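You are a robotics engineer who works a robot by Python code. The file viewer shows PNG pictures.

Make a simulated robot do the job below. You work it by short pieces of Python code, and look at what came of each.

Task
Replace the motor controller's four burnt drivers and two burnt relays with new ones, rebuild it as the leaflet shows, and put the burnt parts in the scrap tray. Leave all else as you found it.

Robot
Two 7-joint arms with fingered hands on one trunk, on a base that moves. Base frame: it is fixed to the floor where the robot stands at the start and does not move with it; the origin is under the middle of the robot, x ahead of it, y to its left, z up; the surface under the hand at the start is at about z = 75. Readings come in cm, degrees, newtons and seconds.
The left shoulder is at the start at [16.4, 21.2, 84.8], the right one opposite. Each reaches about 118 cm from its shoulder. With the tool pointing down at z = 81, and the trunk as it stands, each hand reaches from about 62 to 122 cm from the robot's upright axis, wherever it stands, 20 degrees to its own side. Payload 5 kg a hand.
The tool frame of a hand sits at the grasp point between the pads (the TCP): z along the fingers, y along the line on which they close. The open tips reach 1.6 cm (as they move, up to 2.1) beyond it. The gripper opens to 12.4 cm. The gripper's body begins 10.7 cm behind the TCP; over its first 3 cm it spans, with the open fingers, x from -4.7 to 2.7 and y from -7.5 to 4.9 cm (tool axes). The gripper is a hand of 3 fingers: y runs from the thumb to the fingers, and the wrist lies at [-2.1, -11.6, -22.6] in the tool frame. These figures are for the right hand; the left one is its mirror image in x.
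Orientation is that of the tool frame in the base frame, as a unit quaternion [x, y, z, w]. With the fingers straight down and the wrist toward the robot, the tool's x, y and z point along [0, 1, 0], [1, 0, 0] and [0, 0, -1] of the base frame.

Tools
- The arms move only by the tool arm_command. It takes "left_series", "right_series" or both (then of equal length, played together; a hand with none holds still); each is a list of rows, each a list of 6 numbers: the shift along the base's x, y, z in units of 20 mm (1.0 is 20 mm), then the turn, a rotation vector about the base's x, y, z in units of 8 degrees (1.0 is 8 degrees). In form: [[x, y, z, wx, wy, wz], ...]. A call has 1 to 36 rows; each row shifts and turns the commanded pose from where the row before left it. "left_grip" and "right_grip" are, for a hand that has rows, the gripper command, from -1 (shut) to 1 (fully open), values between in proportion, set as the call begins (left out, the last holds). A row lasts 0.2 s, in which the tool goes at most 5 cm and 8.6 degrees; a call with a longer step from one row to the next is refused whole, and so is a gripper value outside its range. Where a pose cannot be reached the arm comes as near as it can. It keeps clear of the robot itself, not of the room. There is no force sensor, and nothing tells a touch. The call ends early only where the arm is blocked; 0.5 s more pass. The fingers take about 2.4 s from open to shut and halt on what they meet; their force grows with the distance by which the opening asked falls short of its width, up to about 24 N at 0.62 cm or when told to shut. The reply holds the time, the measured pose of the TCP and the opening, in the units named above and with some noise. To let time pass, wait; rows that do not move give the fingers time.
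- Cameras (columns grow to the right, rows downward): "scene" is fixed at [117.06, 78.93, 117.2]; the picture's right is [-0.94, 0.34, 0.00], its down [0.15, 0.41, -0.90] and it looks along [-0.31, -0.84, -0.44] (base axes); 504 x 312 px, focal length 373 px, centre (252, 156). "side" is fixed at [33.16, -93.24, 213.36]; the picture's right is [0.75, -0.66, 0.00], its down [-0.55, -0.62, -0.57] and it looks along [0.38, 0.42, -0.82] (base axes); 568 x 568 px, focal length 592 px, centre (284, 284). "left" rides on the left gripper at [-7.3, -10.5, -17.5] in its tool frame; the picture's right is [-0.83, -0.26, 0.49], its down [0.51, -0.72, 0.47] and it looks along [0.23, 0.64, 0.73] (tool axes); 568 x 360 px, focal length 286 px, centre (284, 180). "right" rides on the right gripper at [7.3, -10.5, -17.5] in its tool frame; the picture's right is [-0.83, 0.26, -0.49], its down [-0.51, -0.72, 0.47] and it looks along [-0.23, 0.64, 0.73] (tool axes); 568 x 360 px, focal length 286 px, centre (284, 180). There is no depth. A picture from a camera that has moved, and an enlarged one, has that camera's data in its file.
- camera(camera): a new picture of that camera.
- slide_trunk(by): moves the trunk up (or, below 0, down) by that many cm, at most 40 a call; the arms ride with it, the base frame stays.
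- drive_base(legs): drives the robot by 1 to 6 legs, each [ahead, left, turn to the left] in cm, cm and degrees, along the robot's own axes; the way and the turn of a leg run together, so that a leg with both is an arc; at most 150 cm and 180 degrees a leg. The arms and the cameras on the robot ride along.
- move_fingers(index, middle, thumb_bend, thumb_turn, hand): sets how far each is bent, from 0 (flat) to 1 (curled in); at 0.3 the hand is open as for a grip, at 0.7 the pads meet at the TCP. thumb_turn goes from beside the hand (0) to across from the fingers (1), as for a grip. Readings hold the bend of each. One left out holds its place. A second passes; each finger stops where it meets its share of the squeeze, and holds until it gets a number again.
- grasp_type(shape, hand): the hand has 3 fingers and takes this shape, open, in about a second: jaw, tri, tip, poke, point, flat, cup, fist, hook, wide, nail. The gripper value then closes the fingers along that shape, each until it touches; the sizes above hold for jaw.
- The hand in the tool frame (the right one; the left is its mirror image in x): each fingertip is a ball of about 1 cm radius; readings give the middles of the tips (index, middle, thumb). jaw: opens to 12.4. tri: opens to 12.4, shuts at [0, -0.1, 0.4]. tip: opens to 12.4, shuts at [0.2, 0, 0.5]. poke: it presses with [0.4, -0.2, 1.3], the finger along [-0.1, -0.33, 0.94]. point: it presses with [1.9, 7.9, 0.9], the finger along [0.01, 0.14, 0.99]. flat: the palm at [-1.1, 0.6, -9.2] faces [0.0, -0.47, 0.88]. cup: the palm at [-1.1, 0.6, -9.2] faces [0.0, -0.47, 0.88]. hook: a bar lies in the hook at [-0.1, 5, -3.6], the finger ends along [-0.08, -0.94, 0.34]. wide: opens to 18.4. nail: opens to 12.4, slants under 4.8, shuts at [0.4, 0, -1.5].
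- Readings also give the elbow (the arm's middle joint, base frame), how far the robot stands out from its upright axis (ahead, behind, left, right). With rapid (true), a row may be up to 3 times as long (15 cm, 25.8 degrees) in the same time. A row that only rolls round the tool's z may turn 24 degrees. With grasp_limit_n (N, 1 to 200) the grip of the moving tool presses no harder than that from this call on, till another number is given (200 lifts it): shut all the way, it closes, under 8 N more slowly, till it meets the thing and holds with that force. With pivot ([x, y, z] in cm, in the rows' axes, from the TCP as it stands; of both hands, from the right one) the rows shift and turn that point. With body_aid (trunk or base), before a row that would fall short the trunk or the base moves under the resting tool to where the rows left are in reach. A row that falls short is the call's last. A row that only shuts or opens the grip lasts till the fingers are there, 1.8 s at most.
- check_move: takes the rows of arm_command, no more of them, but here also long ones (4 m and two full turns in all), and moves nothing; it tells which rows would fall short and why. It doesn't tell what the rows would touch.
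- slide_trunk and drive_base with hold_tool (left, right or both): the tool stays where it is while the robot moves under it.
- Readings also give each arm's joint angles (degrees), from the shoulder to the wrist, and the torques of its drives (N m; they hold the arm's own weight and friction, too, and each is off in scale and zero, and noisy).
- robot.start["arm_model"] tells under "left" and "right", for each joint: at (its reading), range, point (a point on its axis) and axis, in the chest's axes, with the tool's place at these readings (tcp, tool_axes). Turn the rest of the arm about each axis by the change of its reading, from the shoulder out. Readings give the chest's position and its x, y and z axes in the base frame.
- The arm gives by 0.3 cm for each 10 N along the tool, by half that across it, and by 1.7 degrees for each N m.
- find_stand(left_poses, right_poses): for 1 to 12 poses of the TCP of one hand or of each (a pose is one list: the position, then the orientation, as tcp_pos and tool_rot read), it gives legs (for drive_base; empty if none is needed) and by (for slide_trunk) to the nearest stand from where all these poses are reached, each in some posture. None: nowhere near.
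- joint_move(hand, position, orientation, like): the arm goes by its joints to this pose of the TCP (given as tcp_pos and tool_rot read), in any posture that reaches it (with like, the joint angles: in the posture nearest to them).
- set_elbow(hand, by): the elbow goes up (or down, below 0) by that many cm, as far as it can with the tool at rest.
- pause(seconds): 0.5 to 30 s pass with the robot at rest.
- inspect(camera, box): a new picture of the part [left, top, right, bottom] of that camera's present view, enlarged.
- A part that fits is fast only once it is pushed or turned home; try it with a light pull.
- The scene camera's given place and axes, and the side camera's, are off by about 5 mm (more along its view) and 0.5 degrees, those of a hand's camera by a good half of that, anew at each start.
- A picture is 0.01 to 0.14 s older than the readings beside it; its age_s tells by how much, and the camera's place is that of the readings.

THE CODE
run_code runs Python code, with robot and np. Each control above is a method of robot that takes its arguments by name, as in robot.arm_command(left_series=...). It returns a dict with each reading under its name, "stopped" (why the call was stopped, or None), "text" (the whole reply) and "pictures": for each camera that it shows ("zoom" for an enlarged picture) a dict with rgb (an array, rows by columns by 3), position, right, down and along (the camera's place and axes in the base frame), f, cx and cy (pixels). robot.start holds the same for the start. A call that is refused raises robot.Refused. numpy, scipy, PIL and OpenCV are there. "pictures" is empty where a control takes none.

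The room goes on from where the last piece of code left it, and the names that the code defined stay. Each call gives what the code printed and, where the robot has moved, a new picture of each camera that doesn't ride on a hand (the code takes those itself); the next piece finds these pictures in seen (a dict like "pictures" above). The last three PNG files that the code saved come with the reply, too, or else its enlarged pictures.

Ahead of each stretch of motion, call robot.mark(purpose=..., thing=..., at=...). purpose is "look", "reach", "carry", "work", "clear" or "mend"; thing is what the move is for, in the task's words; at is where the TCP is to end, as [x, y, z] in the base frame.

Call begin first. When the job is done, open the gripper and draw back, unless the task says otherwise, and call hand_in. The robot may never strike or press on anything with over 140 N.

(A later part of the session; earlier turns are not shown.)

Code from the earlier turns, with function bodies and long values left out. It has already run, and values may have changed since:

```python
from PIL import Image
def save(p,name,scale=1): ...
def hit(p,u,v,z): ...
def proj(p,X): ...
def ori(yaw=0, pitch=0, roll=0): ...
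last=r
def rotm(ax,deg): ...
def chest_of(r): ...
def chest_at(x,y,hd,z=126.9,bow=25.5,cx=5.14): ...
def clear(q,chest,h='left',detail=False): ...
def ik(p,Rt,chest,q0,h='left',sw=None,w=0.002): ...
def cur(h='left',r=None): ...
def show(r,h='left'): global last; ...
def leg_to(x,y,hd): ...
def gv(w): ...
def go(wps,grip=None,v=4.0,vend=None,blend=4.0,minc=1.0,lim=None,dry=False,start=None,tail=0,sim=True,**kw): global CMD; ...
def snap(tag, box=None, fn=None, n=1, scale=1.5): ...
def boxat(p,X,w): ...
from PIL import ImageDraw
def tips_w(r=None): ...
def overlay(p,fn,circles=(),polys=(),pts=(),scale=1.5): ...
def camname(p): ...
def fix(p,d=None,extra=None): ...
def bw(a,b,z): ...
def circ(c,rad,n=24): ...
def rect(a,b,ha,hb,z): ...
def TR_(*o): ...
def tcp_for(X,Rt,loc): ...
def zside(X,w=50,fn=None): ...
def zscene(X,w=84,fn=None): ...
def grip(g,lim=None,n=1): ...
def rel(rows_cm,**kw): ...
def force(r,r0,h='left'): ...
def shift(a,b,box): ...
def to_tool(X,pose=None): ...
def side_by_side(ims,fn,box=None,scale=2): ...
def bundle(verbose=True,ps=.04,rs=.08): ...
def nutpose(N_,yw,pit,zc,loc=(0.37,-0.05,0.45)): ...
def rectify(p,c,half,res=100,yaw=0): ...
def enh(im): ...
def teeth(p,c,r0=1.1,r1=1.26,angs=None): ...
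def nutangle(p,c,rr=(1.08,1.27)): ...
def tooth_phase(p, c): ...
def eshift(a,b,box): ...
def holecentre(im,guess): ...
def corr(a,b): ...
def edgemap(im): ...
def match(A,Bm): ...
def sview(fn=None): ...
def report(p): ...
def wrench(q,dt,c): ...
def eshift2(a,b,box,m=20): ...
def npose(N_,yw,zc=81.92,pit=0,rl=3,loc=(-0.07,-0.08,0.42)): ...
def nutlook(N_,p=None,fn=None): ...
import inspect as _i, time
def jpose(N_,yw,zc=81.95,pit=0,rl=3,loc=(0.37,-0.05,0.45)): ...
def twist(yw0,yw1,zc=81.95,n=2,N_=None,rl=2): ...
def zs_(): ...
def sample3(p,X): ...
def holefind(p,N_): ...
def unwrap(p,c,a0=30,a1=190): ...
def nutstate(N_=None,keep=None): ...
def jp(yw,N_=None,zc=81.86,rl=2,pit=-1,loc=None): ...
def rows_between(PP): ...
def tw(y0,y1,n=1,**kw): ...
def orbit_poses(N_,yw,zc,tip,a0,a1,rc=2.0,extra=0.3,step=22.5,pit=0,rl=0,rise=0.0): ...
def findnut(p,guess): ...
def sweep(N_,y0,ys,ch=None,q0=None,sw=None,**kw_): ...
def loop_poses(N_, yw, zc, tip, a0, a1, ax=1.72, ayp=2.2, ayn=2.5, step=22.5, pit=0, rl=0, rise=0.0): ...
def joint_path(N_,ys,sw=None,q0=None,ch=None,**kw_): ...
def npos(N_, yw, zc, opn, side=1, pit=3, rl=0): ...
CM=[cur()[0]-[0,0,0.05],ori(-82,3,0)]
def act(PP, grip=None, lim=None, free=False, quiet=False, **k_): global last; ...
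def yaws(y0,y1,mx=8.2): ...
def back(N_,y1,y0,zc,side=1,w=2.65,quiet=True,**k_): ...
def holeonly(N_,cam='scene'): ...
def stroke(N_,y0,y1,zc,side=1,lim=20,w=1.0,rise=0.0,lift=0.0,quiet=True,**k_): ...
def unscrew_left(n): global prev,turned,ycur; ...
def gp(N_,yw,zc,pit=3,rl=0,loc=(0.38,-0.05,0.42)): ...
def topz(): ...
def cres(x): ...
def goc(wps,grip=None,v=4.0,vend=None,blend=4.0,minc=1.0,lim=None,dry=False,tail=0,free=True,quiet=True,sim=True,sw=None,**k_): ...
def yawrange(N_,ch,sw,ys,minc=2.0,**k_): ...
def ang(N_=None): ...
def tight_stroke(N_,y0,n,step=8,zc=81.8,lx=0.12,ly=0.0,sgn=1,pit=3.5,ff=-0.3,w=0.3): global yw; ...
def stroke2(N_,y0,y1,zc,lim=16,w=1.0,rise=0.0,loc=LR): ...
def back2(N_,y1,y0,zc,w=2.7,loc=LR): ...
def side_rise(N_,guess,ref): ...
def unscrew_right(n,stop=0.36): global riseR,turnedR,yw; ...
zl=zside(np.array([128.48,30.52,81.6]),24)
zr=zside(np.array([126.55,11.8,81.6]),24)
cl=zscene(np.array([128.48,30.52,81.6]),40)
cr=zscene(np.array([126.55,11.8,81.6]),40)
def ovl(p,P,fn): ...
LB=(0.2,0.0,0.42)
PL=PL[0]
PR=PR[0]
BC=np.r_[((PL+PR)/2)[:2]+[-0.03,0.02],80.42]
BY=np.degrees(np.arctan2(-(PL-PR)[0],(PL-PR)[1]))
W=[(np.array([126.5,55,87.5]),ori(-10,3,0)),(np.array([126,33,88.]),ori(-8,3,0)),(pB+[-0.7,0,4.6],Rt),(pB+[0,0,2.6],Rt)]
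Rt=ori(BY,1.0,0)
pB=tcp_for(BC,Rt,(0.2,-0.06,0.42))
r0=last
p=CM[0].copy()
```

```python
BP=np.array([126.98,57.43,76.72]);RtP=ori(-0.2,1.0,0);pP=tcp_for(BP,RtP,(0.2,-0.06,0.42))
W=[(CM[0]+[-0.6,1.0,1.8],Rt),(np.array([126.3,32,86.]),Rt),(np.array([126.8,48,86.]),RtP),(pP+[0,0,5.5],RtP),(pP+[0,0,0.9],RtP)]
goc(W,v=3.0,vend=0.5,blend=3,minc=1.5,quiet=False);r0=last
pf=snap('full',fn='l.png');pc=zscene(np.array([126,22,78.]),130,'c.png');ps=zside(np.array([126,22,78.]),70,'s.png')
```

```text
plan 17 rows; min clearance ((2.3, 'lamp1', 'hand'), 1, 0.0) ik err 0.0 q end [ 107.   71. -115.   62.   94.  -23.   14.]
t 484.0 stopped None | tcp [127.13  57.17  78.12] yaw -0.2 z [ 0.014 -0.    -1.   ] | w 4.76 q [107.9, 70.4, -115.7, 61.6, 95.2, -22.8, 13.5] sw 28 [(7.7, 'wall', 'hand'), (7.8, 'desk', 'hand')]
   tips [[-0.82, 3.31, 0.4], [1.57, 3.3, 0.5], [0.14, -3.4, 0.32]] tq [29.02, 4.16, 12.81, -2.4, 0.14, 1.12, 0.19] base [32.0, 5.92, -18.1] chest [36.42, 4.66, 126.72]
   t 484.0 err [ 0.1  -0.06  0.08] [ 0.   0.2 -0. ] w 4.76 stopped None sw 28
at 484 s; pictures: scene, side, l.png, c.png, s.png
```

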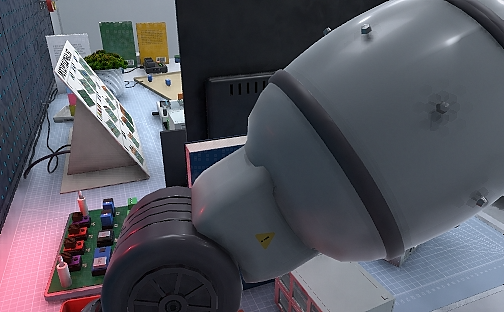

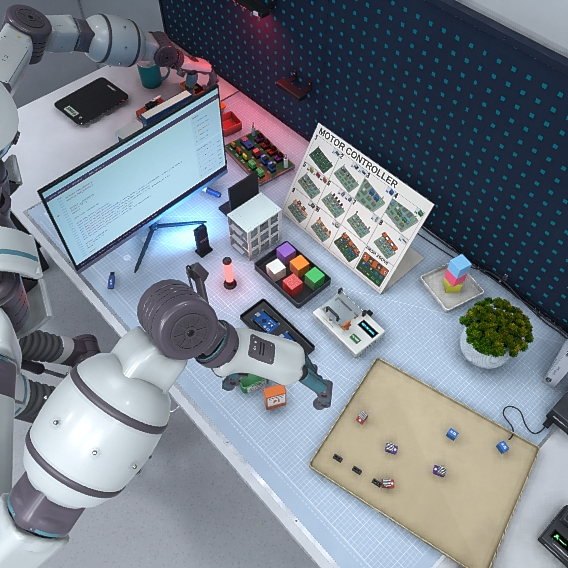

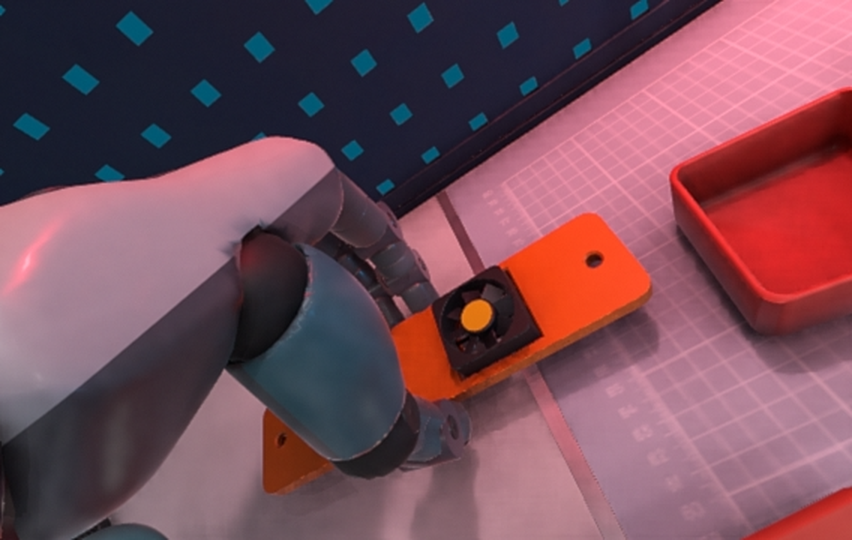

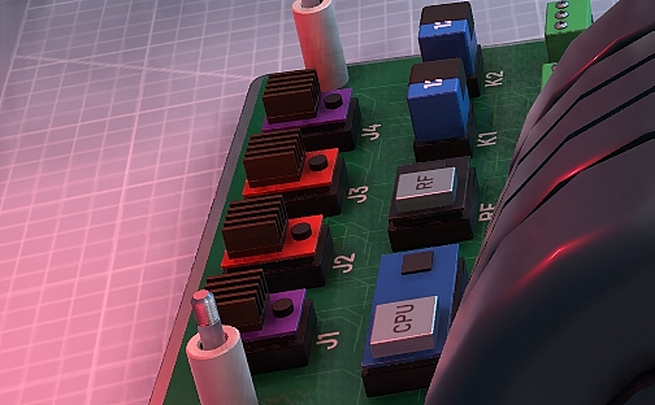

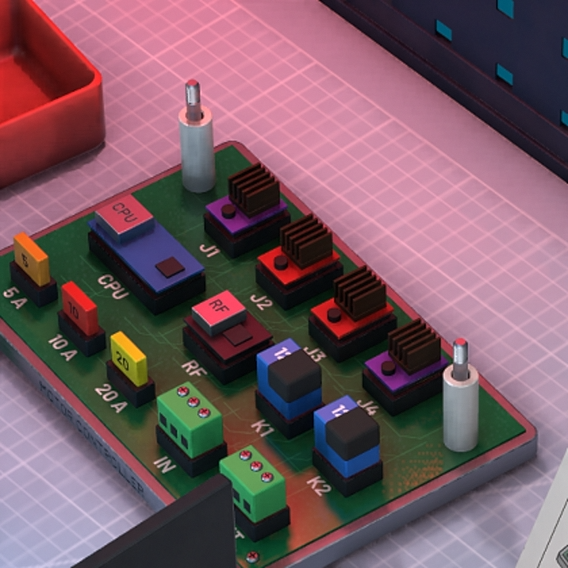

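```python
act([(pP+[0,0,0.5],RtP),(pP+[0,0,0.15],RtP),(pP+[0,0,-0.08],RtP)]);print(tips_w().round(2),force(last,r0).round(1));PARK_TCP=cur()
robot.mark(purpose='clear',thing='fan bridge',at=[float(x) for x in pP+[0,0,5]])
p=CM[0].copy()
act([(p+[0,0,0.01*i],RtP) for i in range(1,4)]+[(p+[0,0,z],RtP) for z in (0.5,1.6,3.2,4.6,5.4)],grip=gv(6.4),free=True,quiet=True)
pf=snap('full',fn='l.png');print(hit(fix(pf),0,0,77))
pc=zscene(np.array([126,22,78.]),84,'c.png');ps=zside(np.array([126,22,78.]),55,'s.png')
```

```text
t 484.8 stopped None | tcp [126.97  57.    77.15] yaw -0.2 z [ 0.014 -0.    -1.   ] | w 4.76 q [106.7, 69.9, -115.4, 61.0, 95.6, -22.0, 13.3] sw 29 [(6.9, 'desk', 'hand'), (7.7, 'wall', 'hand')]
   tips [[-0.82, 3.31, 0.4], [1.57, 3.3, 0.5], [0.14, -3.4, 0.32]] tq [25.84, 4.53, 12.81, -2.76, 0.13, 1.14, 0.27] base [32.0, 5.92, -18.1] chest [36.42, 4.63, 126.72]
   t 484.8 err [-0.06 -0.23  0.09] [ 0.   0.2 -0. ] w 4.76 stopped None sw 29
[[130.28  56.17  76.8 ]
 [130.28  58.56  76.7 ]
 [123.58  57.15  76.78]] [ 2.   0.5 -3.5]
   t 487.9 err [-0.16 -0.16 -0.02] [ 0.1  0.3 -0. ] w 6.2 stopped None sw 25
[-273.768 -157.563   77.   ]
at 488 s; pictures: scene, side, l.png, c.png, s.png
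```

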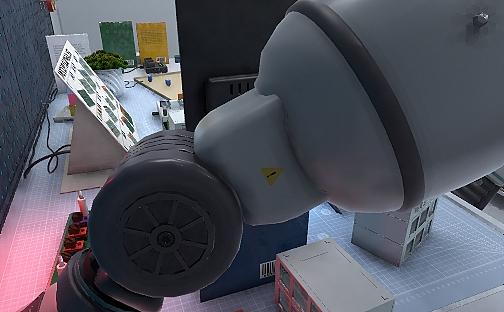

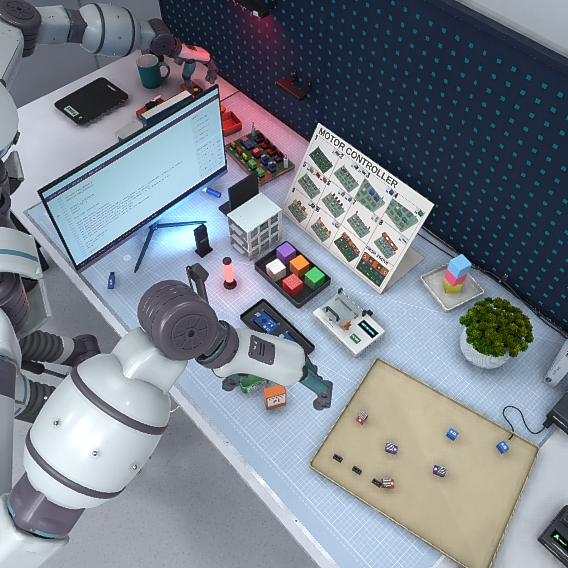

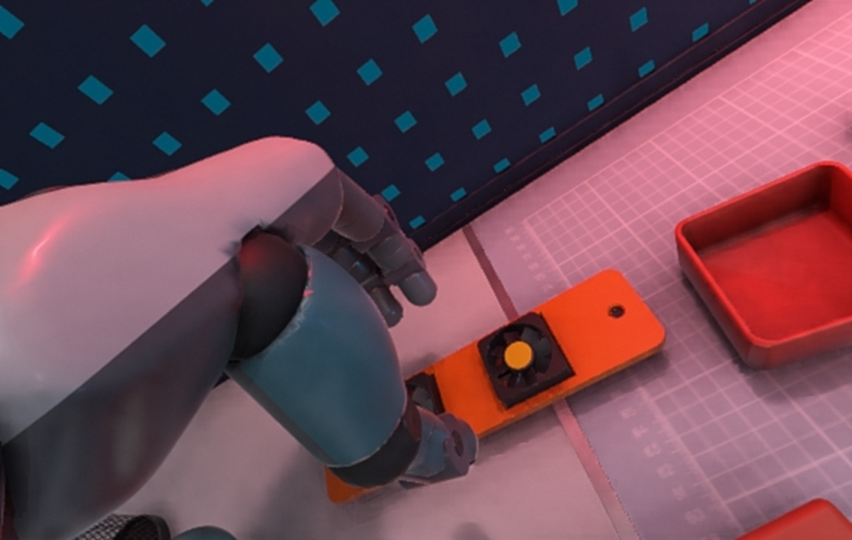

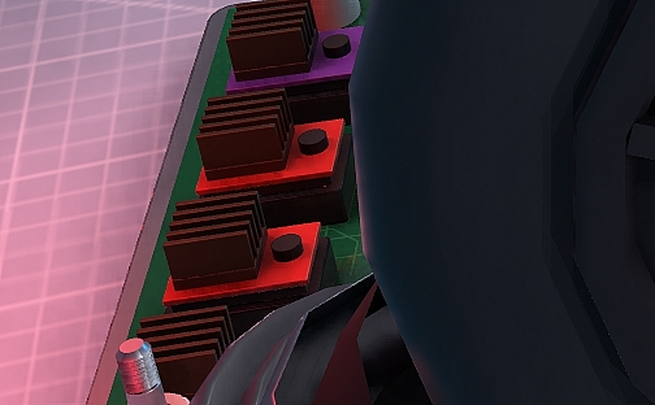

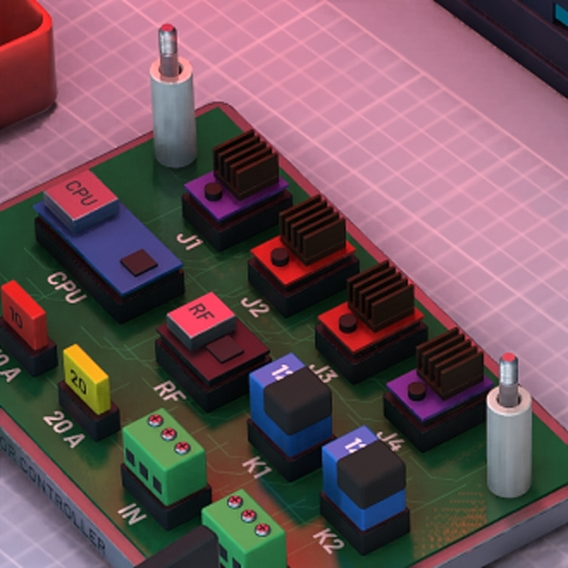

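```python
BO=np.r_[((PL+PR)/2)[:2],0]
def b2w(X):return BO+rotm([0,0,1],BY)@np.array(X,float)
def w2b(X):return rotm([0,0,1],BY).T@(np.array(X,float)-BO)
for nm,a,b in (('pcb f+',(312,277),(249,253)),('pcb f-',(320,223),(293,294)),('hs f+',(254,228),(282,207)),('hs r+',(165,238),(316,193)),('hs r-',(178,199),(346,218)),('hs f-',(258,190),(311,233)),('pot',(287,243),(279,253))):
    X,e=TR_((pc,a[0]/1.3,a[1]/1.3),(ps,*b));print(nm,w2b(X).round(2),e)
z1=zside(b2w([0,4,77.5]),28);z2=zside(b2w([-1,-4,77.5]),28);z3=zside(b2w([-4.5,-6,78]),28)
Image.fromarray(np.hstack([z1['rgb'],z2['rgb'],z3['rgb']])).save('s.png')
```

```text
pcb f+ [-1.49  2.81 77.69] [0.0, 0.0]
pcb f- [-1.3   0.62 77.46] [0.0, 0.0]
hs f+ [-0.43  2.61 79.08] [0.16, 0.16]
hs r+ [ 1.08  2.6  79.05] [0.04, 0.04]
hs r- [ 1.16  1.13 78.97] [0.02, 0.02]
hs f- [-0.3   1.15 78.99] [0.14, 0.14]
pot [-0.92  1.93 78.02] [0.01, 0.01]
at 488 s; pictures: s.png
```

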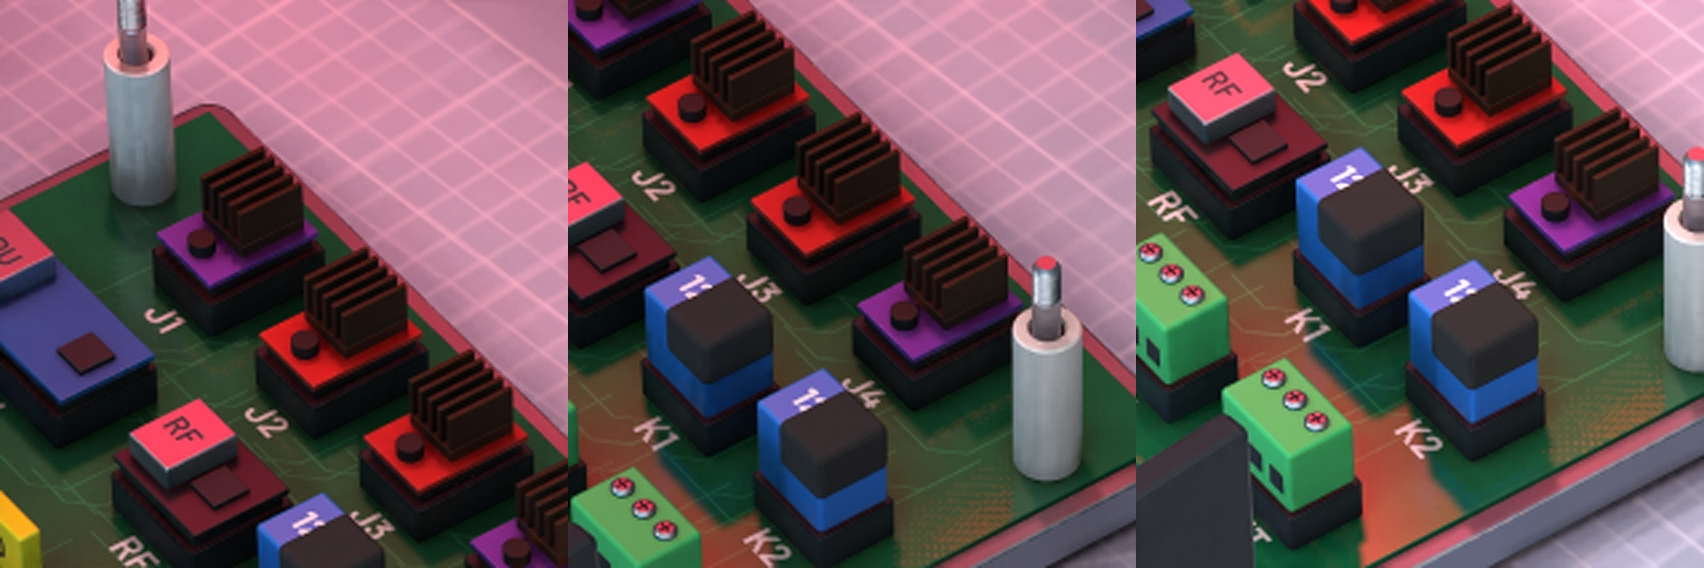

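```python
for nm,pts in (('K1',[(225,148),(160,180),(221,238),(288,206)]),('K2',[(338,262),(272,292),(336,350),(403,318)])):
    X=np.array([w2b(hit(fix(z3),u,v,79.2)) for u,v in pts]);print(nm,X[:,:2].round(2).tolist(),X.mean(0).round(2))
SOCK={'K1':(-4.55,-4.2),'K2':(-4.55,-8.1),'J1':(0.4,5.62),'J2':(0.4,1.87),'J3':(0.4,-1.87),'J4':(0.4,-5.62)}
LP=(-0.12,-0.05,0.42)
for nm,uv in SOCK.items():
    out=[]
    for rl in (0,8,14,20,26):
        best=None
        for dz in (0,4):
            Rt=ori(BY,1,rl);p=tcp_for(b2w([*uv,78.5+dz]),Rt,LP);q,e=ik(p,Rt,chest_of(last),np.array([113,52,-114,83,53,-40,65.]),'left',sw=20);c=clear(q,chest_of(last),'left',True)[0]
            if best is None or c<best:best=c
        out.append((rl,best))
    print(nm,out)
```

```text
K1 [[-3.9, -3.14], [-5.5, -3.12], [-5.45, -5.22], [-3.83, -5.26]] [-4.67 -4.18 79.2 ]
K2 [[-3.93, -7.17], [-5.5, -7.08], [-5.4, -9.18], [-3.8, -9.23]] [-4.66 -8.16 79.2 ]
K1 [(0, (-0.5, 'monitor', 'wrist')), (8, (-2.3, 'monitor', 'wrist')), (14, (-2.8, 'monitor', 'fore5')), (20, (-4.0, 'monitor', 'fore5')), (26, (-4.6, 'monitor', 'fore9'))]
K2 [(0, (-2.4, 'monitor', 'wrist')), (8, (-3.9, 'monitor', 'fore5')), (14, (-3.9, 'monitor', 'fore9')), (20, (-5.0, 'monitor', 'fore9')), (26, (-5.4, 'monitor', 'fore15'))]
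J1 [(0, (1.8, 'lamp1', 'hand')), (8, (1.8, 'lamp1', 'hand')), (14, (2.0, 'lamp1', 'hand')), (20, (2.2, 'lamp1', 'hand')), (26, (2.4, 'lamp1', 'hand'))]
J2 [(0, (2.0, 'lamp1', 'hand')), (8, (2.1, 'lamp1', 'hand')), (14, (2.3, 'lamp1', 'hand')), (20, (2.4, 'monitor', 'fore5')), (26, (1.0, 'monitor', 'fore9'))]
J3 [(0, (2.3, 'lamp1', 'hand')), (8, (2.4, 'lamp1', 'hand')), (14, (1.6, 'monitor', 'fore5')), (20, (-0.0, 'monitor', 'fore9')), (26, (-1.4, 'monitor', 'fore9'))]
J4 [(0, (2.6, 'lamp1', 'hand')), (8, (0.7, 'monitor', 'fore9')), (14, (-0.9, 'monitor', 'fore9')), (20, (-2.4, 'monitor', 'fore15')), (26, (-4.5, 'monitor', 'fore15'))]
at 488 s; pictures: none, as the robot has not moved
```

```python
SOCK['K1']=(-4.68,-4.17);SOCK['K2']=(-4.68,-8.14)
for nm,uv in SOCK.items():
    out=[]
    for rl in (0,-6,-12,-18,-24,-30):
        best=None
        for dz in (0,4):
            Rt=ori(BY,0,rl);p=tcp_for(b2w([*uv,78.5+dz]),Rt,LP);q,e=ik(p,Rt,chest_of(last),np.array([113,52,-114,83,53,-40,65.]),'left',sw=20);c=clear(q,chest_of(last),'left',True)[0]
            if best is None or c<best:best=c
        out.append((rl,)+best)
    print(nm,out)
```

```text
K1 [(0, -0.3, 'monitor', 'wrist'), (-6, 1.7, 'monitor', 'wrist'), (-12, 1.8, 'monitor', 'cam'), (-18, 1.3, 'book', 'fore9'), (-24, -0.5, 'book', 'fore5'), (-30, -2.8, 'book', 'fore5')]
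K2 [(0, -2.2, 'monitor', 'wrist'), (-6, -1.4, 'monitor', 'wrist'), (-12, 0.2, 'monitor', 'wrist'), (-18, 1.9, 'book', 'fore15'), (-24, 0.6, 'book', 'fore15'), (-30, -0.6, 'book', 'fore9')]
J1 [(0, 1.7, 'lamp1', 'hand'), (-6, 1.2, 'book', 'fore5'), (-12, 0.6, 'book', 'fore5'), (-18, 0.0, 'book', 'fore5'), (-24, -0.3, 'book', 'fore5'), (-30, 0.3, 'book', 'fore5')]
J2 [(0, 2.0, 'lamp1', 'hand'), (-6, 2.0, 'lamp1', 'hand'), (-12, 1.1, 'book', 'fore5'), (-18, -0.1, 'book', 'fore5'), (-24, -0.8, 'book', 'fore5'), (-30, -1.3, 'book', 'fore5')]
J3 [(0, 2.2, 'lamp1', 'hand'), (-6, 2.2, 'lamp1', 'hand'), (-12, 2.1, 'book', 'fore15'), (-18, 0.8, 'book', 'fore9'), (-24, -0.5, 'book', 'fore9'), (-30, -1.7, 'book', 'fore9')]
J4 [(0, 2.5, 'lamp1', 'hand'), (-6, 2.5, 'lamp1', 'hand'), (-12, 2.6, 'lamp1', 'hand'), (-18, 1.5, 'book', 'fore15'), (-24, 0.4, 'book', 'fore15'), (-30, -1.3, 'book', 'fore9')]
at 488 s; pictures: none, as the robot has not moved
```

```python
def bestclear(uv,rl,ch,sw,yawo=0,dzs=(0,4),pit=2,z=78.5):
    best=None;q=np.array([113,52,-114,83,53,-40,65.])
    for dz in dzs:
        Rt=ori(BY+yawo,pit,rl);p=tcp_for(b2w([*uv,z+dz]),Rt,LP);q,e=ik(p,Rt,ch,q,'left',sw=sw);c=clear(q,ch,'left',True)[0]
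        if e>0.2:return (-9,'ik','')
        if best is None or c<best:best=c
    return best
t0=time.time();res=[]
for st in ((32,5.9,-18.1),(32,0,-18),(32,12,-18),(30,6,-8)):
  for z in (126.8,132,137):
    for sw in (0,15,30,45):
        ch=chest_at(*st,z=z)
        o=[max((bestclear(SOCK[n],rl,ch,sw),rl) for rl in rls) for n,rls in (('K1',(-9,-13,-17)),('K2',(-18,-22,-26)))]
        res.append((min(o[0][0][0],o[1][0][0]),st,z,sw,o))
for r_ in sorted(res,key=lambda x:-x[0])[:12]:print(r_)
print([r_ for r_ in res if r_[1][1]==5.9 and r_[2]==126.8]);print(time.time()-t0)
```

```text
(1.5, (32, 5.9, -18.1), 126.8, 30, [((1.5, 'monitor', 'cam'), -9), ((1.9, 'monitor', 'cam'), -18)])
(1.5, (32, 5.9, -18.1), 126.8, 45, [((1.5, 'monitor', 'cam'), -9), ((1.9, 'monitor', 'cam'), -18)])
(1.5, (32, 5.9, -18.1), 132, 30, [((1.5, 'monitor', 'cam'), -9), ((1.9, 'monitor', 'cam'), -18)])
(1.5, (32, 5.9, -18.1), 132, 45, [((1.5, 'monitor', 'cam'), -9), ((1.9, 'monitor', 'cam'), -18)])
(1.5, (32, 5.9, -18.1), 137, 15, [((1.5, 'monitor', 'cam'), -9), ((1.9, 'monitor', 'cam'), -18)])
(1.5, (32, 5.9, -18.1), 137, 30, [((1.5, 'monitor', 'cam'), -9), ((1.9, 'monitor', 'cam'), -18)])
(1.5, (32, 5.9, -18.1), 137, 45, [((1.5, 'monitor', 'cam'), -9), ((1.9, 'monitor', 'cam'), -18)])
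(1.5, (32, 0, -18), 126.8, 30, [((1.5, 'monitor', 'cam'), -9), ((1.9, 'monitor', 'cam'), -18)])
(1.5, (32, 0, -18), 126.8, 45, [((1.5, 'monitor', 'cam'), -9), ((1.9, 'monitor', 'cam'), -18)])
(1.5, (32, 0, -18), 132, 15, [((1.5, 'monitor', 'cam'), -9), ((1.7, 'book', 'fore15'), -18)])
(1.5, (32, 0, -18), 132, 30, [((1.5, 'monitor', 'cam'), -9), ((1.9, 'monitor', 'cam'), -18)])
(1.5, (32, 0, -18), 132, 45, [((1.5, 'monitor', 'cam'), -9), ((1.9, 'monitor', 'cam'), -18)])
[(-1.9, (32, 5.9, -18.1), 126.8, 0, [((-1.1, 'book', 'fore15'), -9), ((-1.9, 'book', 'fore15'), -18)]), (0.7, (32, 5.9, -18.1), 126.8, 15, [((1.5, 'monitor', 'cam'), -9), ((0.7, 'book', 'fore15'), -18)]), (1.5, (32, 5.9, -18.1), 126.8, 30, [((1.5, 'monitor', 'cam'), -9), ((1.9, 'monitor', 'cam'), -18)]), (1.5, (32, 5.9, -18.1), 126.8, 45, [((1.5, 'monitor', 'cam'), -9), ((1.9, 'monitor', 'cam'), -18)])]
37.40380096435547
at 488 s; pictures: none, as the robot has not moved
```

```python
def kpose(nm,z,rl,dv=0.0,du=0.0,pit=0,yawo=0,loc=None):
    Rt=ori(BY+yawo,pit,rl);return (tcp_for(b2w([SOCK[nm][0]+du,SOCK[nm][1]+dv,z]),Rt,LP if loc is None else loc),Rt)
p,Rt=kpose('K1',78.7,-11)
robot.mark(purpose='reach',thing='burnt relay K1',at=[float(x) for x in p])
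r=robot.grasp_type(shape='tip',hand='left');show(r)
W=[(np.array([127,50,88.]),ori(-2,0,0)),(np.array([126.5,32,88.5]),ori(BY,0,-3)),(np.array([125,21,86.]),ori(BY,0,-9)),(p+[0.2,0,4.2],Rt),(p+[0,0,2.8],Rt)]
goc(W,grip=gv(2.7),v=4.0,vend=0.5,blend=3,minc=1.5,quiet=False)
pf=snap('full',fn='l.png');K=b2w([*SOCK['K1'],79.2]);pn=snap('K1',boxat(pf,K,110),'n.png');zscene(K,84,'c.png')
```

```text
t 488.8 stopped None | tcp [126.92  57.09  82.43] yaw -0.2 z [ 0.013  0.001 -1.   ] | w 11.17 q [114.2, 72.8, -117.7, 65.2, 92.1, -26.6, 15.5] sw 25 [(7.8, 'wall', 'hand'), (9.0, 'book', 'cam')]
   tips [[0.03, 6.68, 0.42], [1.24, -0.46, -5.48], [0.0, -7.09, 0.19]] tq [26.95, 0.77, 14.27, -2.52, 0.21, 1.03, 0.01] base [32.0, 5.92, -18.1] chest [36.42, 4.64, 126.7]
plan 15 rows; min clearance ((1.9, 'monitor', 'cam'), 15, 0.0) ik err 0.0 q end [ 113.   59. -114.   90.   56.  -34.   71.]
t 492.9 stopped None | tcp [122.68  17.7   81.72] yaw -5.5 z [-0.02  -0.191 -0.981] | w 2.65 q [112.6, 59.1, -113.0, 89.3, 56.0, -34.2, 69.4] sw 18 [(2.1, 'monitor', 'cam'), (4.8, 'book', 'fore15')]
   tips [[-0.29, 2.34, 0.51], [1.26, -0.43, -5.59], [0.02, -2.35, 0.39]] tq [35.32, 1.26, 17.14, 0.75, -0.23, 0.63, 0.15] base [32.0, 5.92, -18.1] chest [36.52, 4.57, 126.59]
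   t 492.9 err [ 0.19  0.03 -0.17] [-0.   0.1  0.2] w 2.65 stopped None sw 18
at 493 s; pictures: scene, side, l.png, n.png, c.png
```

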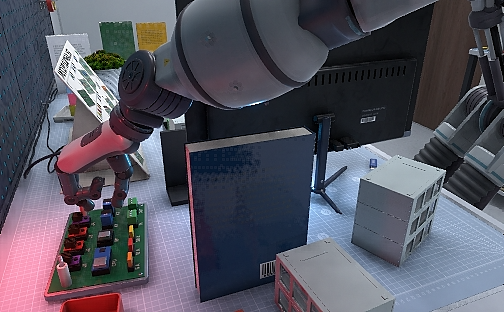

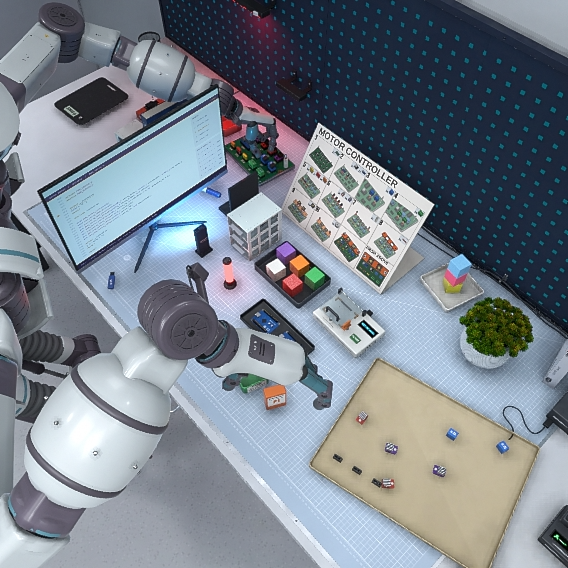

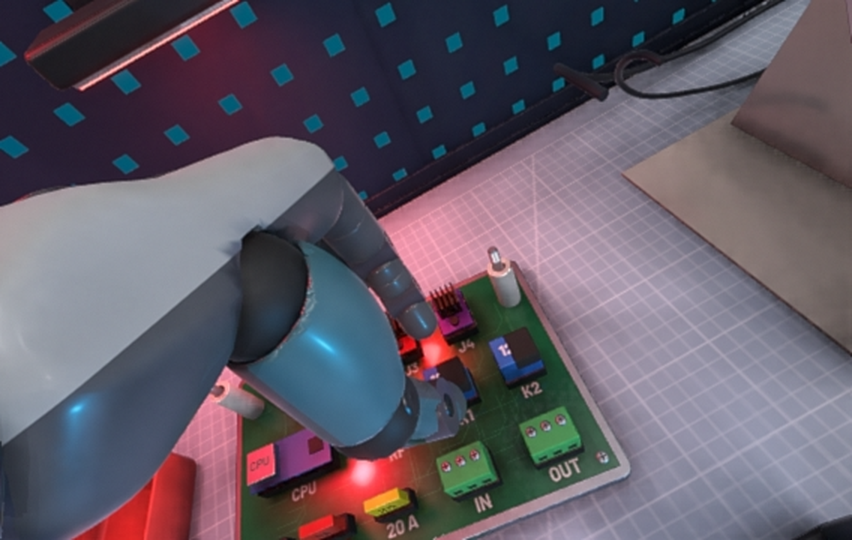

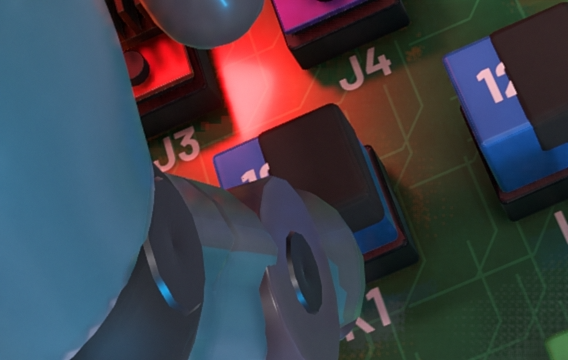

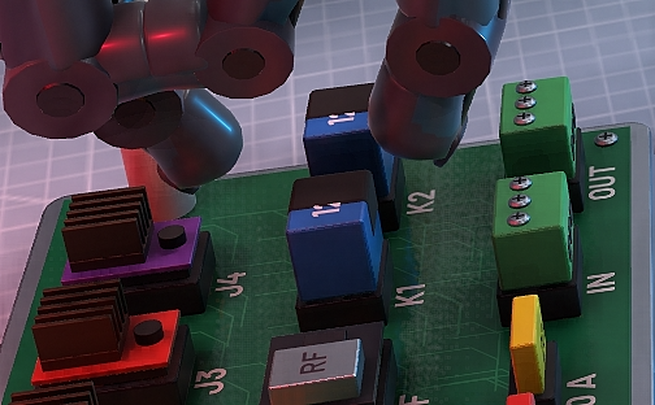

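```python
def boxpolys(T,c,hs,z0,z1):
    # T: function local->world
    cs=[(c[0]+a*hs[0],c[1]+b*hs[1]) for a,b in ((1,1),(1,-1),(-1,-1),(-1,1))]
    return [[T([x,y,z]) for x,y in cs] for z in (z0,z1)]+[[T([x,y,z0]),T([x,y,z1])] for x,y in cs]
def multi(pics,fn,polys=(),pts=(),circles=(),h=480):
    ims=[]
    for i,p in enumerate(pics):
        overlay(fix(p),'/tmp/_o.png',circles=circles,polys=polys,pts=pts,scale=h/p['rgb'].shape[0]);ims.append(np.array(Image.open('/tmp/_o.png'))[:h])
    H=min(i.shape[0] for i in ims);Image.fromarray(np.hstack([i[:H] for i in ims])).save(fn)
pol=boxpolys(b2w,SOCK['K1'],(0.8,1.05),77.3,79.2)+boxpolys(b2w,SOCK['K2'],(0.8,1.05),77.3,79.2)
pn=snap('K1',boxat(pf,b2w([-4.7,-6,78.5]),95));multi([pn,zscene(b2w([-4.7,-5.5,78.5]),50),zside(b2w([-4.7,-6,78.3]),24)],'m.png',polys=pol)
```

```text
at 493 s; pictures: _o.png
```

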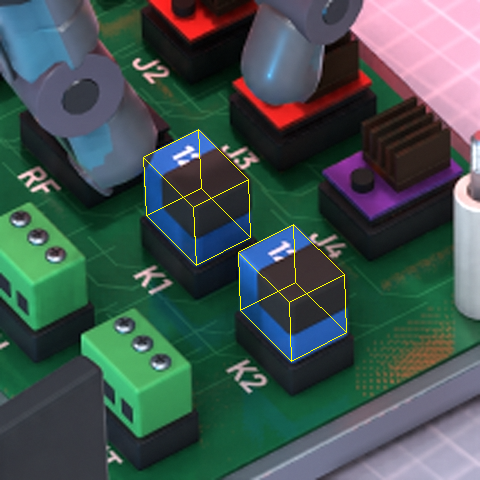

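```python
def ovim(p,polys=(),pts=(),circles=(),h=480):
    p=fix(p);s=h/p['rgb'].shape[0];im=Image.fromarray(np.asarray(p['rgb']).astype(np.uint8));im=im.resize((int(round(im.width*s)),h),Image.LANCZOS);d=ImageDraw.Draw(im)
    for X,rad in circles:
        u,v=proj(p,X)*s;rr=rad*p['f']/((X-np.array(p['position']))@np.array(p['along']))*s;d.ellipse([u-rr,v-rr,u+rr,v+rr],outline=(0,255,0))
    for P_ in polys:d.line([tuple(proj(p,X)*s) for X in list(P_)+[P_[0]]],fill=(255,255,0))
    for X in pts:
        u,v=proj(p,X)*s;d.line([u-4,v,u+4,v],fill=(0,255,255));d.line([u,v-4,u,v+4],fill=(0,255,255))
    return np.array(im)
def multi(pics,fn,h=480,**k_):Image.fromarray(np.hstack([ovim(p,h=h,**k_) for p in pics])).save(fn)
multi([pn,zscene(b2w([-4.7,-5.5,78.5]),50),zside(b2w([-4.7,-6,78.3]),24)],'m1.png',polys=pol,circles=[(t,0.9) for t in tips_w()[[0,2]]])
```

```text
at 493 s; pictures: none, as the robot has not moved
```

```python
multi([pn,zscene(b2w([-4.7,-5.5,78.5]),50),zside(b2w([-4.7,-6,78.3]),24)],'m1.png',h=440,polys=pol,circles=[(t,0.9) for t in tips_w()[[0,2]]])
```

```text
at 493 s; pictures: m1.png
```

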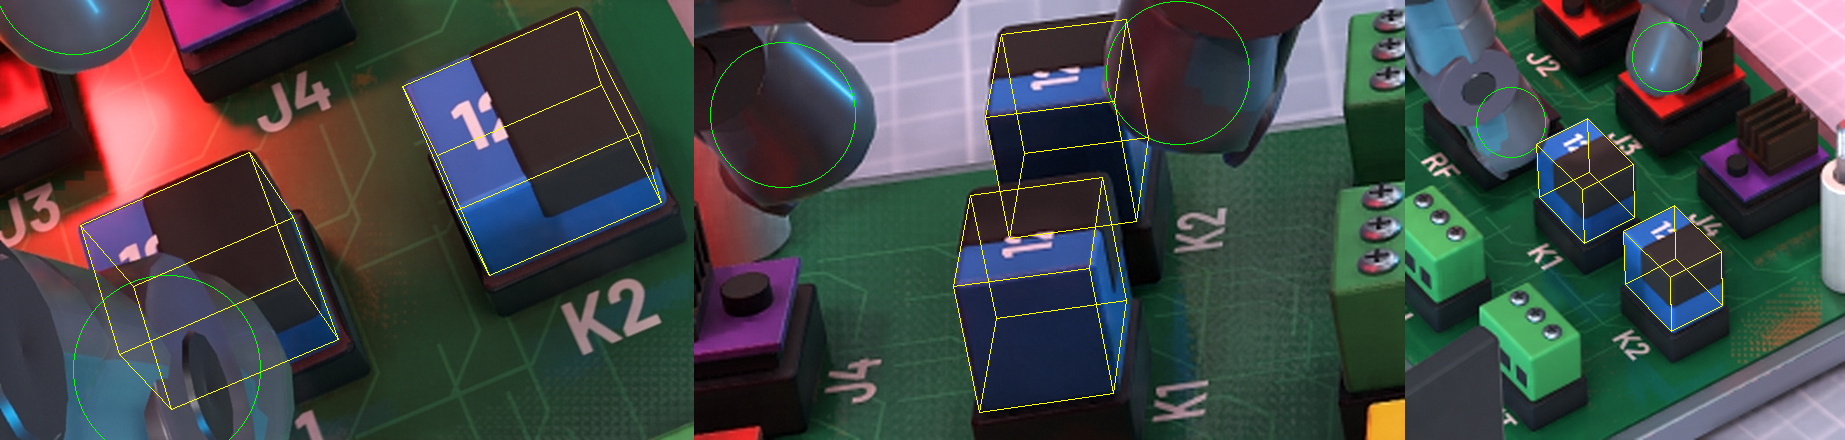

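```python
p,Rt=kpose('K1',78.62,-11,du=-0.03,loc=(-0.15,-0.03,0.42))
goc([(p,Rt)],v=1.2,vend=0.4,sim=False);r0=last;print([w2b(t).round(2) for t in tips_w()[[0,2]]])
act([tuple(CM)]*4,grip=gv(0.3),lim=22,quiet=True);r1=last;print([w2b(t).round(2) for t in tips_w()[[0,2]]],force(last,r0).round(1))
pics=[zscene(b2w([-4.7,-4.2,78.5]),50)]
robot.mark(purpose='work',thing='burnt relay K1 (pull out)',at=[float(x) for x in p+[0,0,1.5]])
p=CM[0].copy()
for zs_ in ((0.15,0.35),(0.55,0.75)):
    act([(p+[0,0,z],Rt) for z in zs_],quiet=True);print([w2b(t).round(2) for t in tips_w()[[0,2]]],force(last,r1).round(1));pics.append(zscene(b2w([-4.7,-4.2,78.5]),50))
multi(pics,'m1.png',h=400,polys=boxpolys(b2w,SOCK['K1'],(0.8,1.05),77.3,79.2))
```

```text
t 494.0 err [-0.07 -0.    0.02] [0.  0.2 0.2] w 2.63 stopped None sw 20
[array([-2.41, -4.33, 78.57]), array([-7.15, -3.96, 78.78])]
   t 496.1 err [ 0.16 -0.03 -0.01] [-0.1  0.1  0.1] w 1.12 stopped None sw 19
[array([-3.11, -4.29, 78.57]), array([-6.18, -3.96, 78.66])] [ 1.6 -0.7 -0. ]
   t 496.7 err [ 0.14 -0.   -0.31] [0.  0.2 0.2] w 1.0 stopped None sw 19
[array([-3.07, -4.28, 78.6 ]), array([-6.19, -3.96, 78.72])] [-3.9  2.2  9.3]
   t 497.6 err [ 0.12 -0.06 -0.42] [0.  0.2 0.2] w 1.02 stopped None sw 19
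[array([-3.21, -4.34, 78.86]), array([-6.3 , -3.99, 79.12])] [ 0.   0.4 11.6]
at 498 s; pictures: scene, side, m1.png
```

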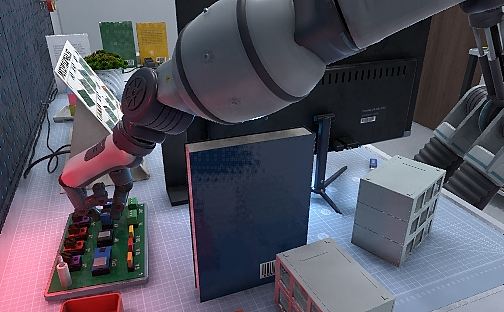

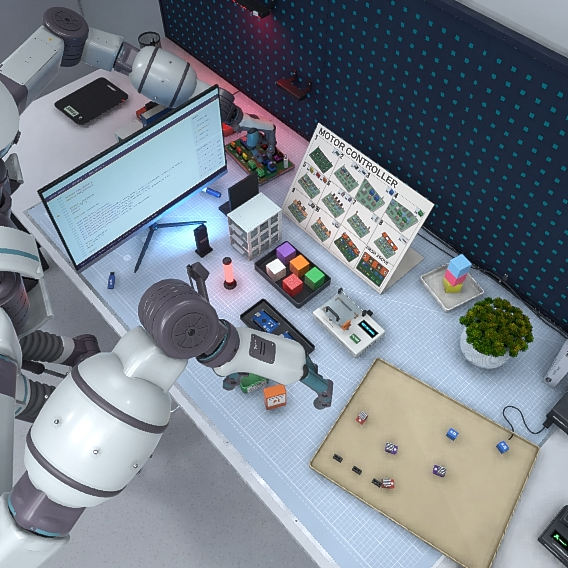

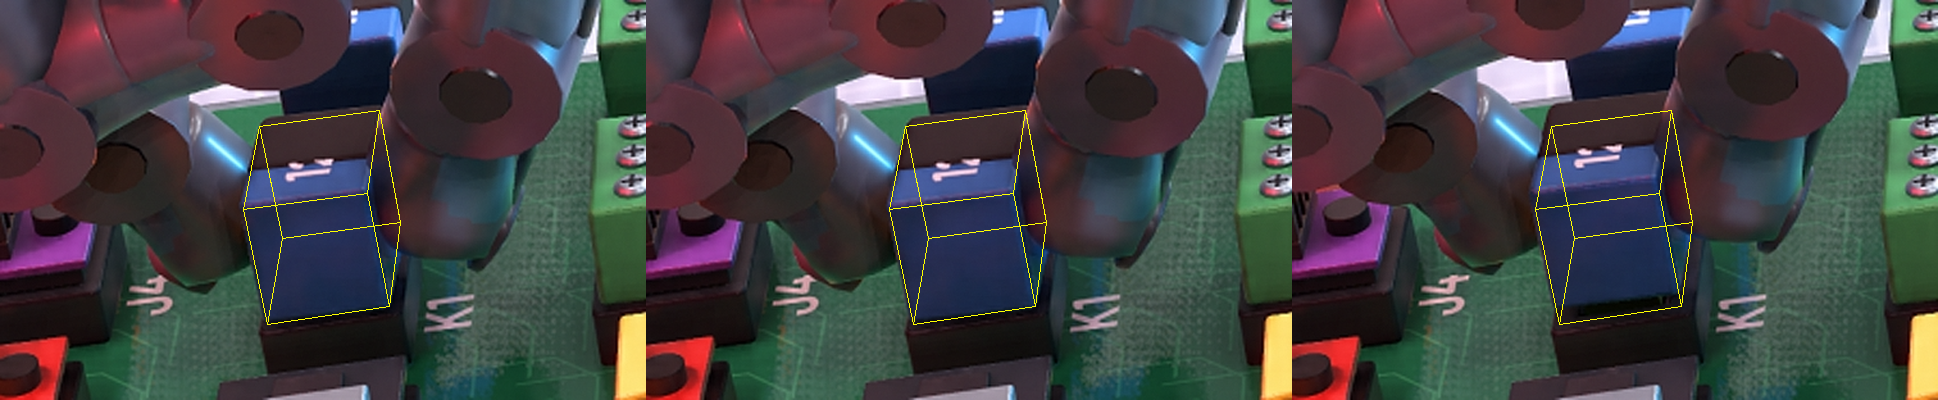

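```python
act([(p+[0,0,z],Rt) for z in (0.95,1.2,1.6,2.2,3.0,3.6)],quiet=True,free=True);print([w2b(t).round(2) for t in tips_w()[[0,2]]],force(last,r1).round(1))
pf=snap('full');pics=[zscene(b2w([-4.7,-4.2,79.5]),60),zside(b2w([-4.7,-4.2,79.]),26)]
multi(pics,'m1.png',h=620)
pn=snap('K1',boxat(pf,b2w([-4.7,-4.2,79]),95),'n.png')
```

```text
t 499.2 err [ 0.06  0.07 -0.07] [-0.   0.1 -0. ] w 1.04 stopped None sw 18
[array([-3.28, -4.22, 82.07]), array([-6.29, -3.89, 82.17])] [ 0.5 -0.3 -0.3]
at 499 s; pictures: scene, side, m1.png, n.png
```

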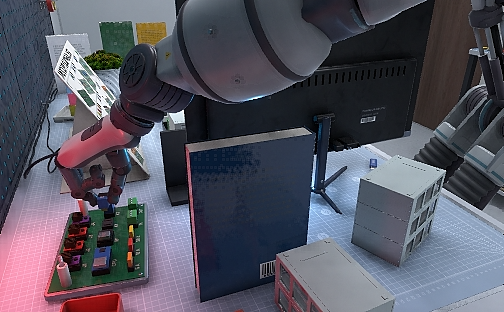

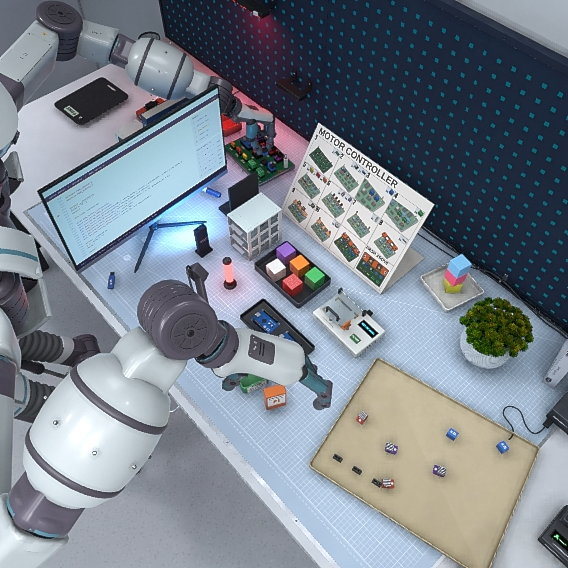

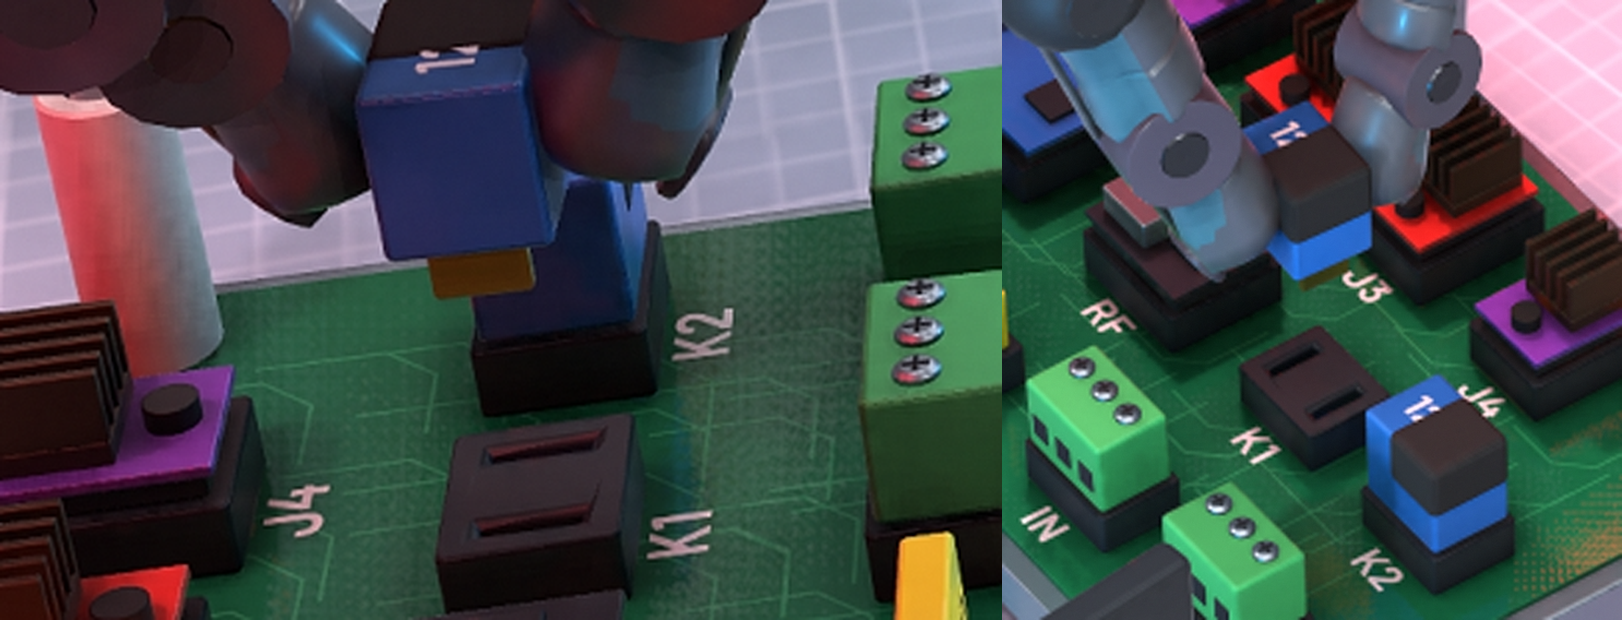

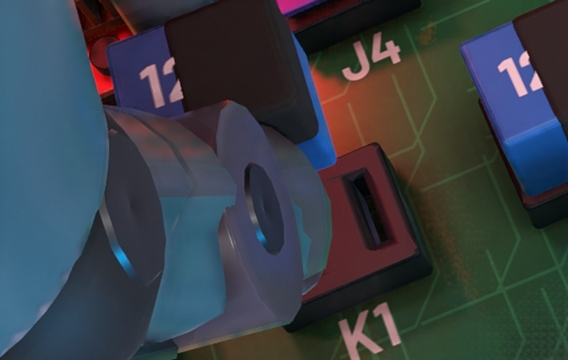

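```python
KSOCK1=(pics,pn)
za=zside(np.array([100.4,-87,76.]),80);zb=zside(np.array([82,-76,76.]),110)
Image.fromarray(np.hstack([rectify(fix(za),[100.4,-87,77.5],9,45),rectify(fix(zb),[82,-76,77],14,810/28)[:810,:810]])).save('m1.png')
zc_=zside(np.array([72,-20,76.]),150,'s.png')
print(last['right_tcp_pos'],last['right_elbow'],last['stands out'])
```

```text
[57.49, -63.22, 128.14] [9.2, -58.22, 129.59] [87.4, 26.0, 69.4, 76.7]
at 499 s; pictures: m1.png, s.png
```

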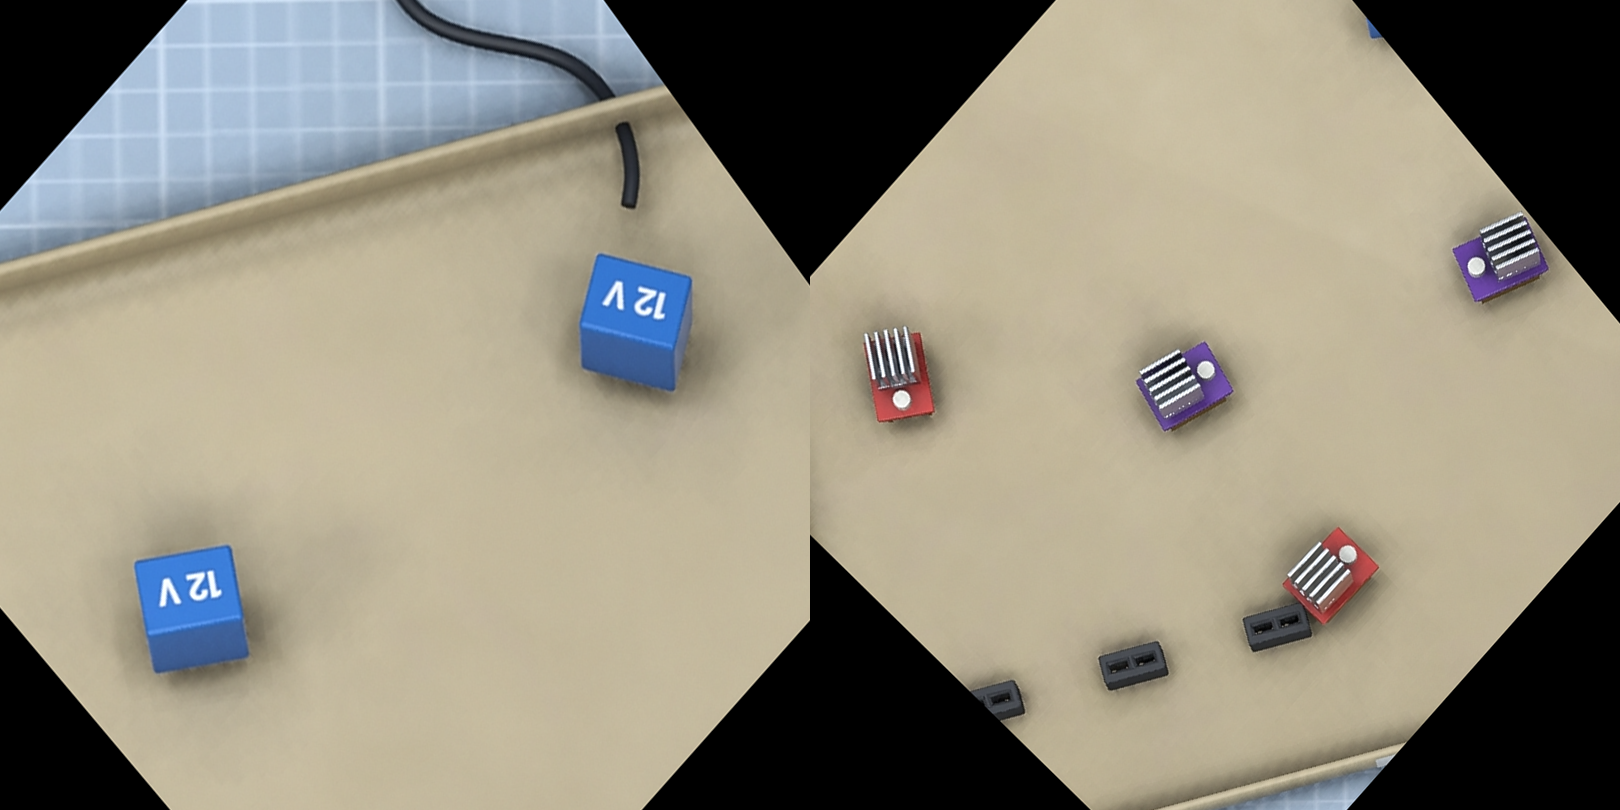

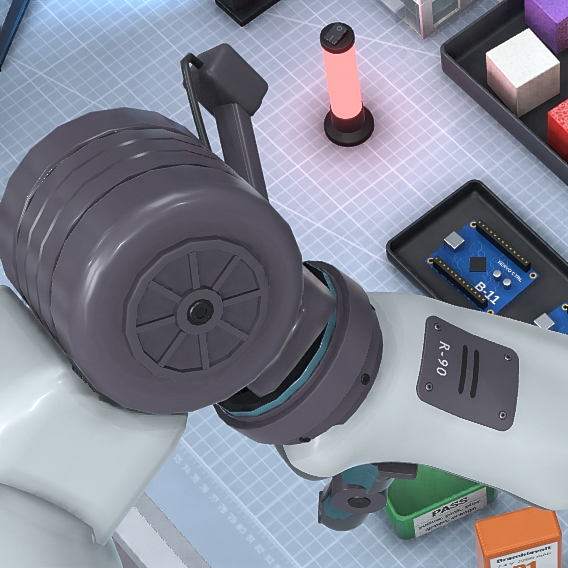

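```python
zp=robot.inspect(camera='side',box=[398.,268.,568.,438.])['pictures']['zoom'];save(zp,'s.png',1.5)
zq=robot.inspect(camera='scene',box=[60.,35.,200.,122.])['pictures']['zoom'];save(zq,'c.png',2)
zr_=robot.inspect(camera='side',box=[448.,388.,568.,508.])['pictures']['zoom'];save(zr_,'s2.png',1)
```

```text
at 499 s; pictures: s.png, c.png, s2.png
```

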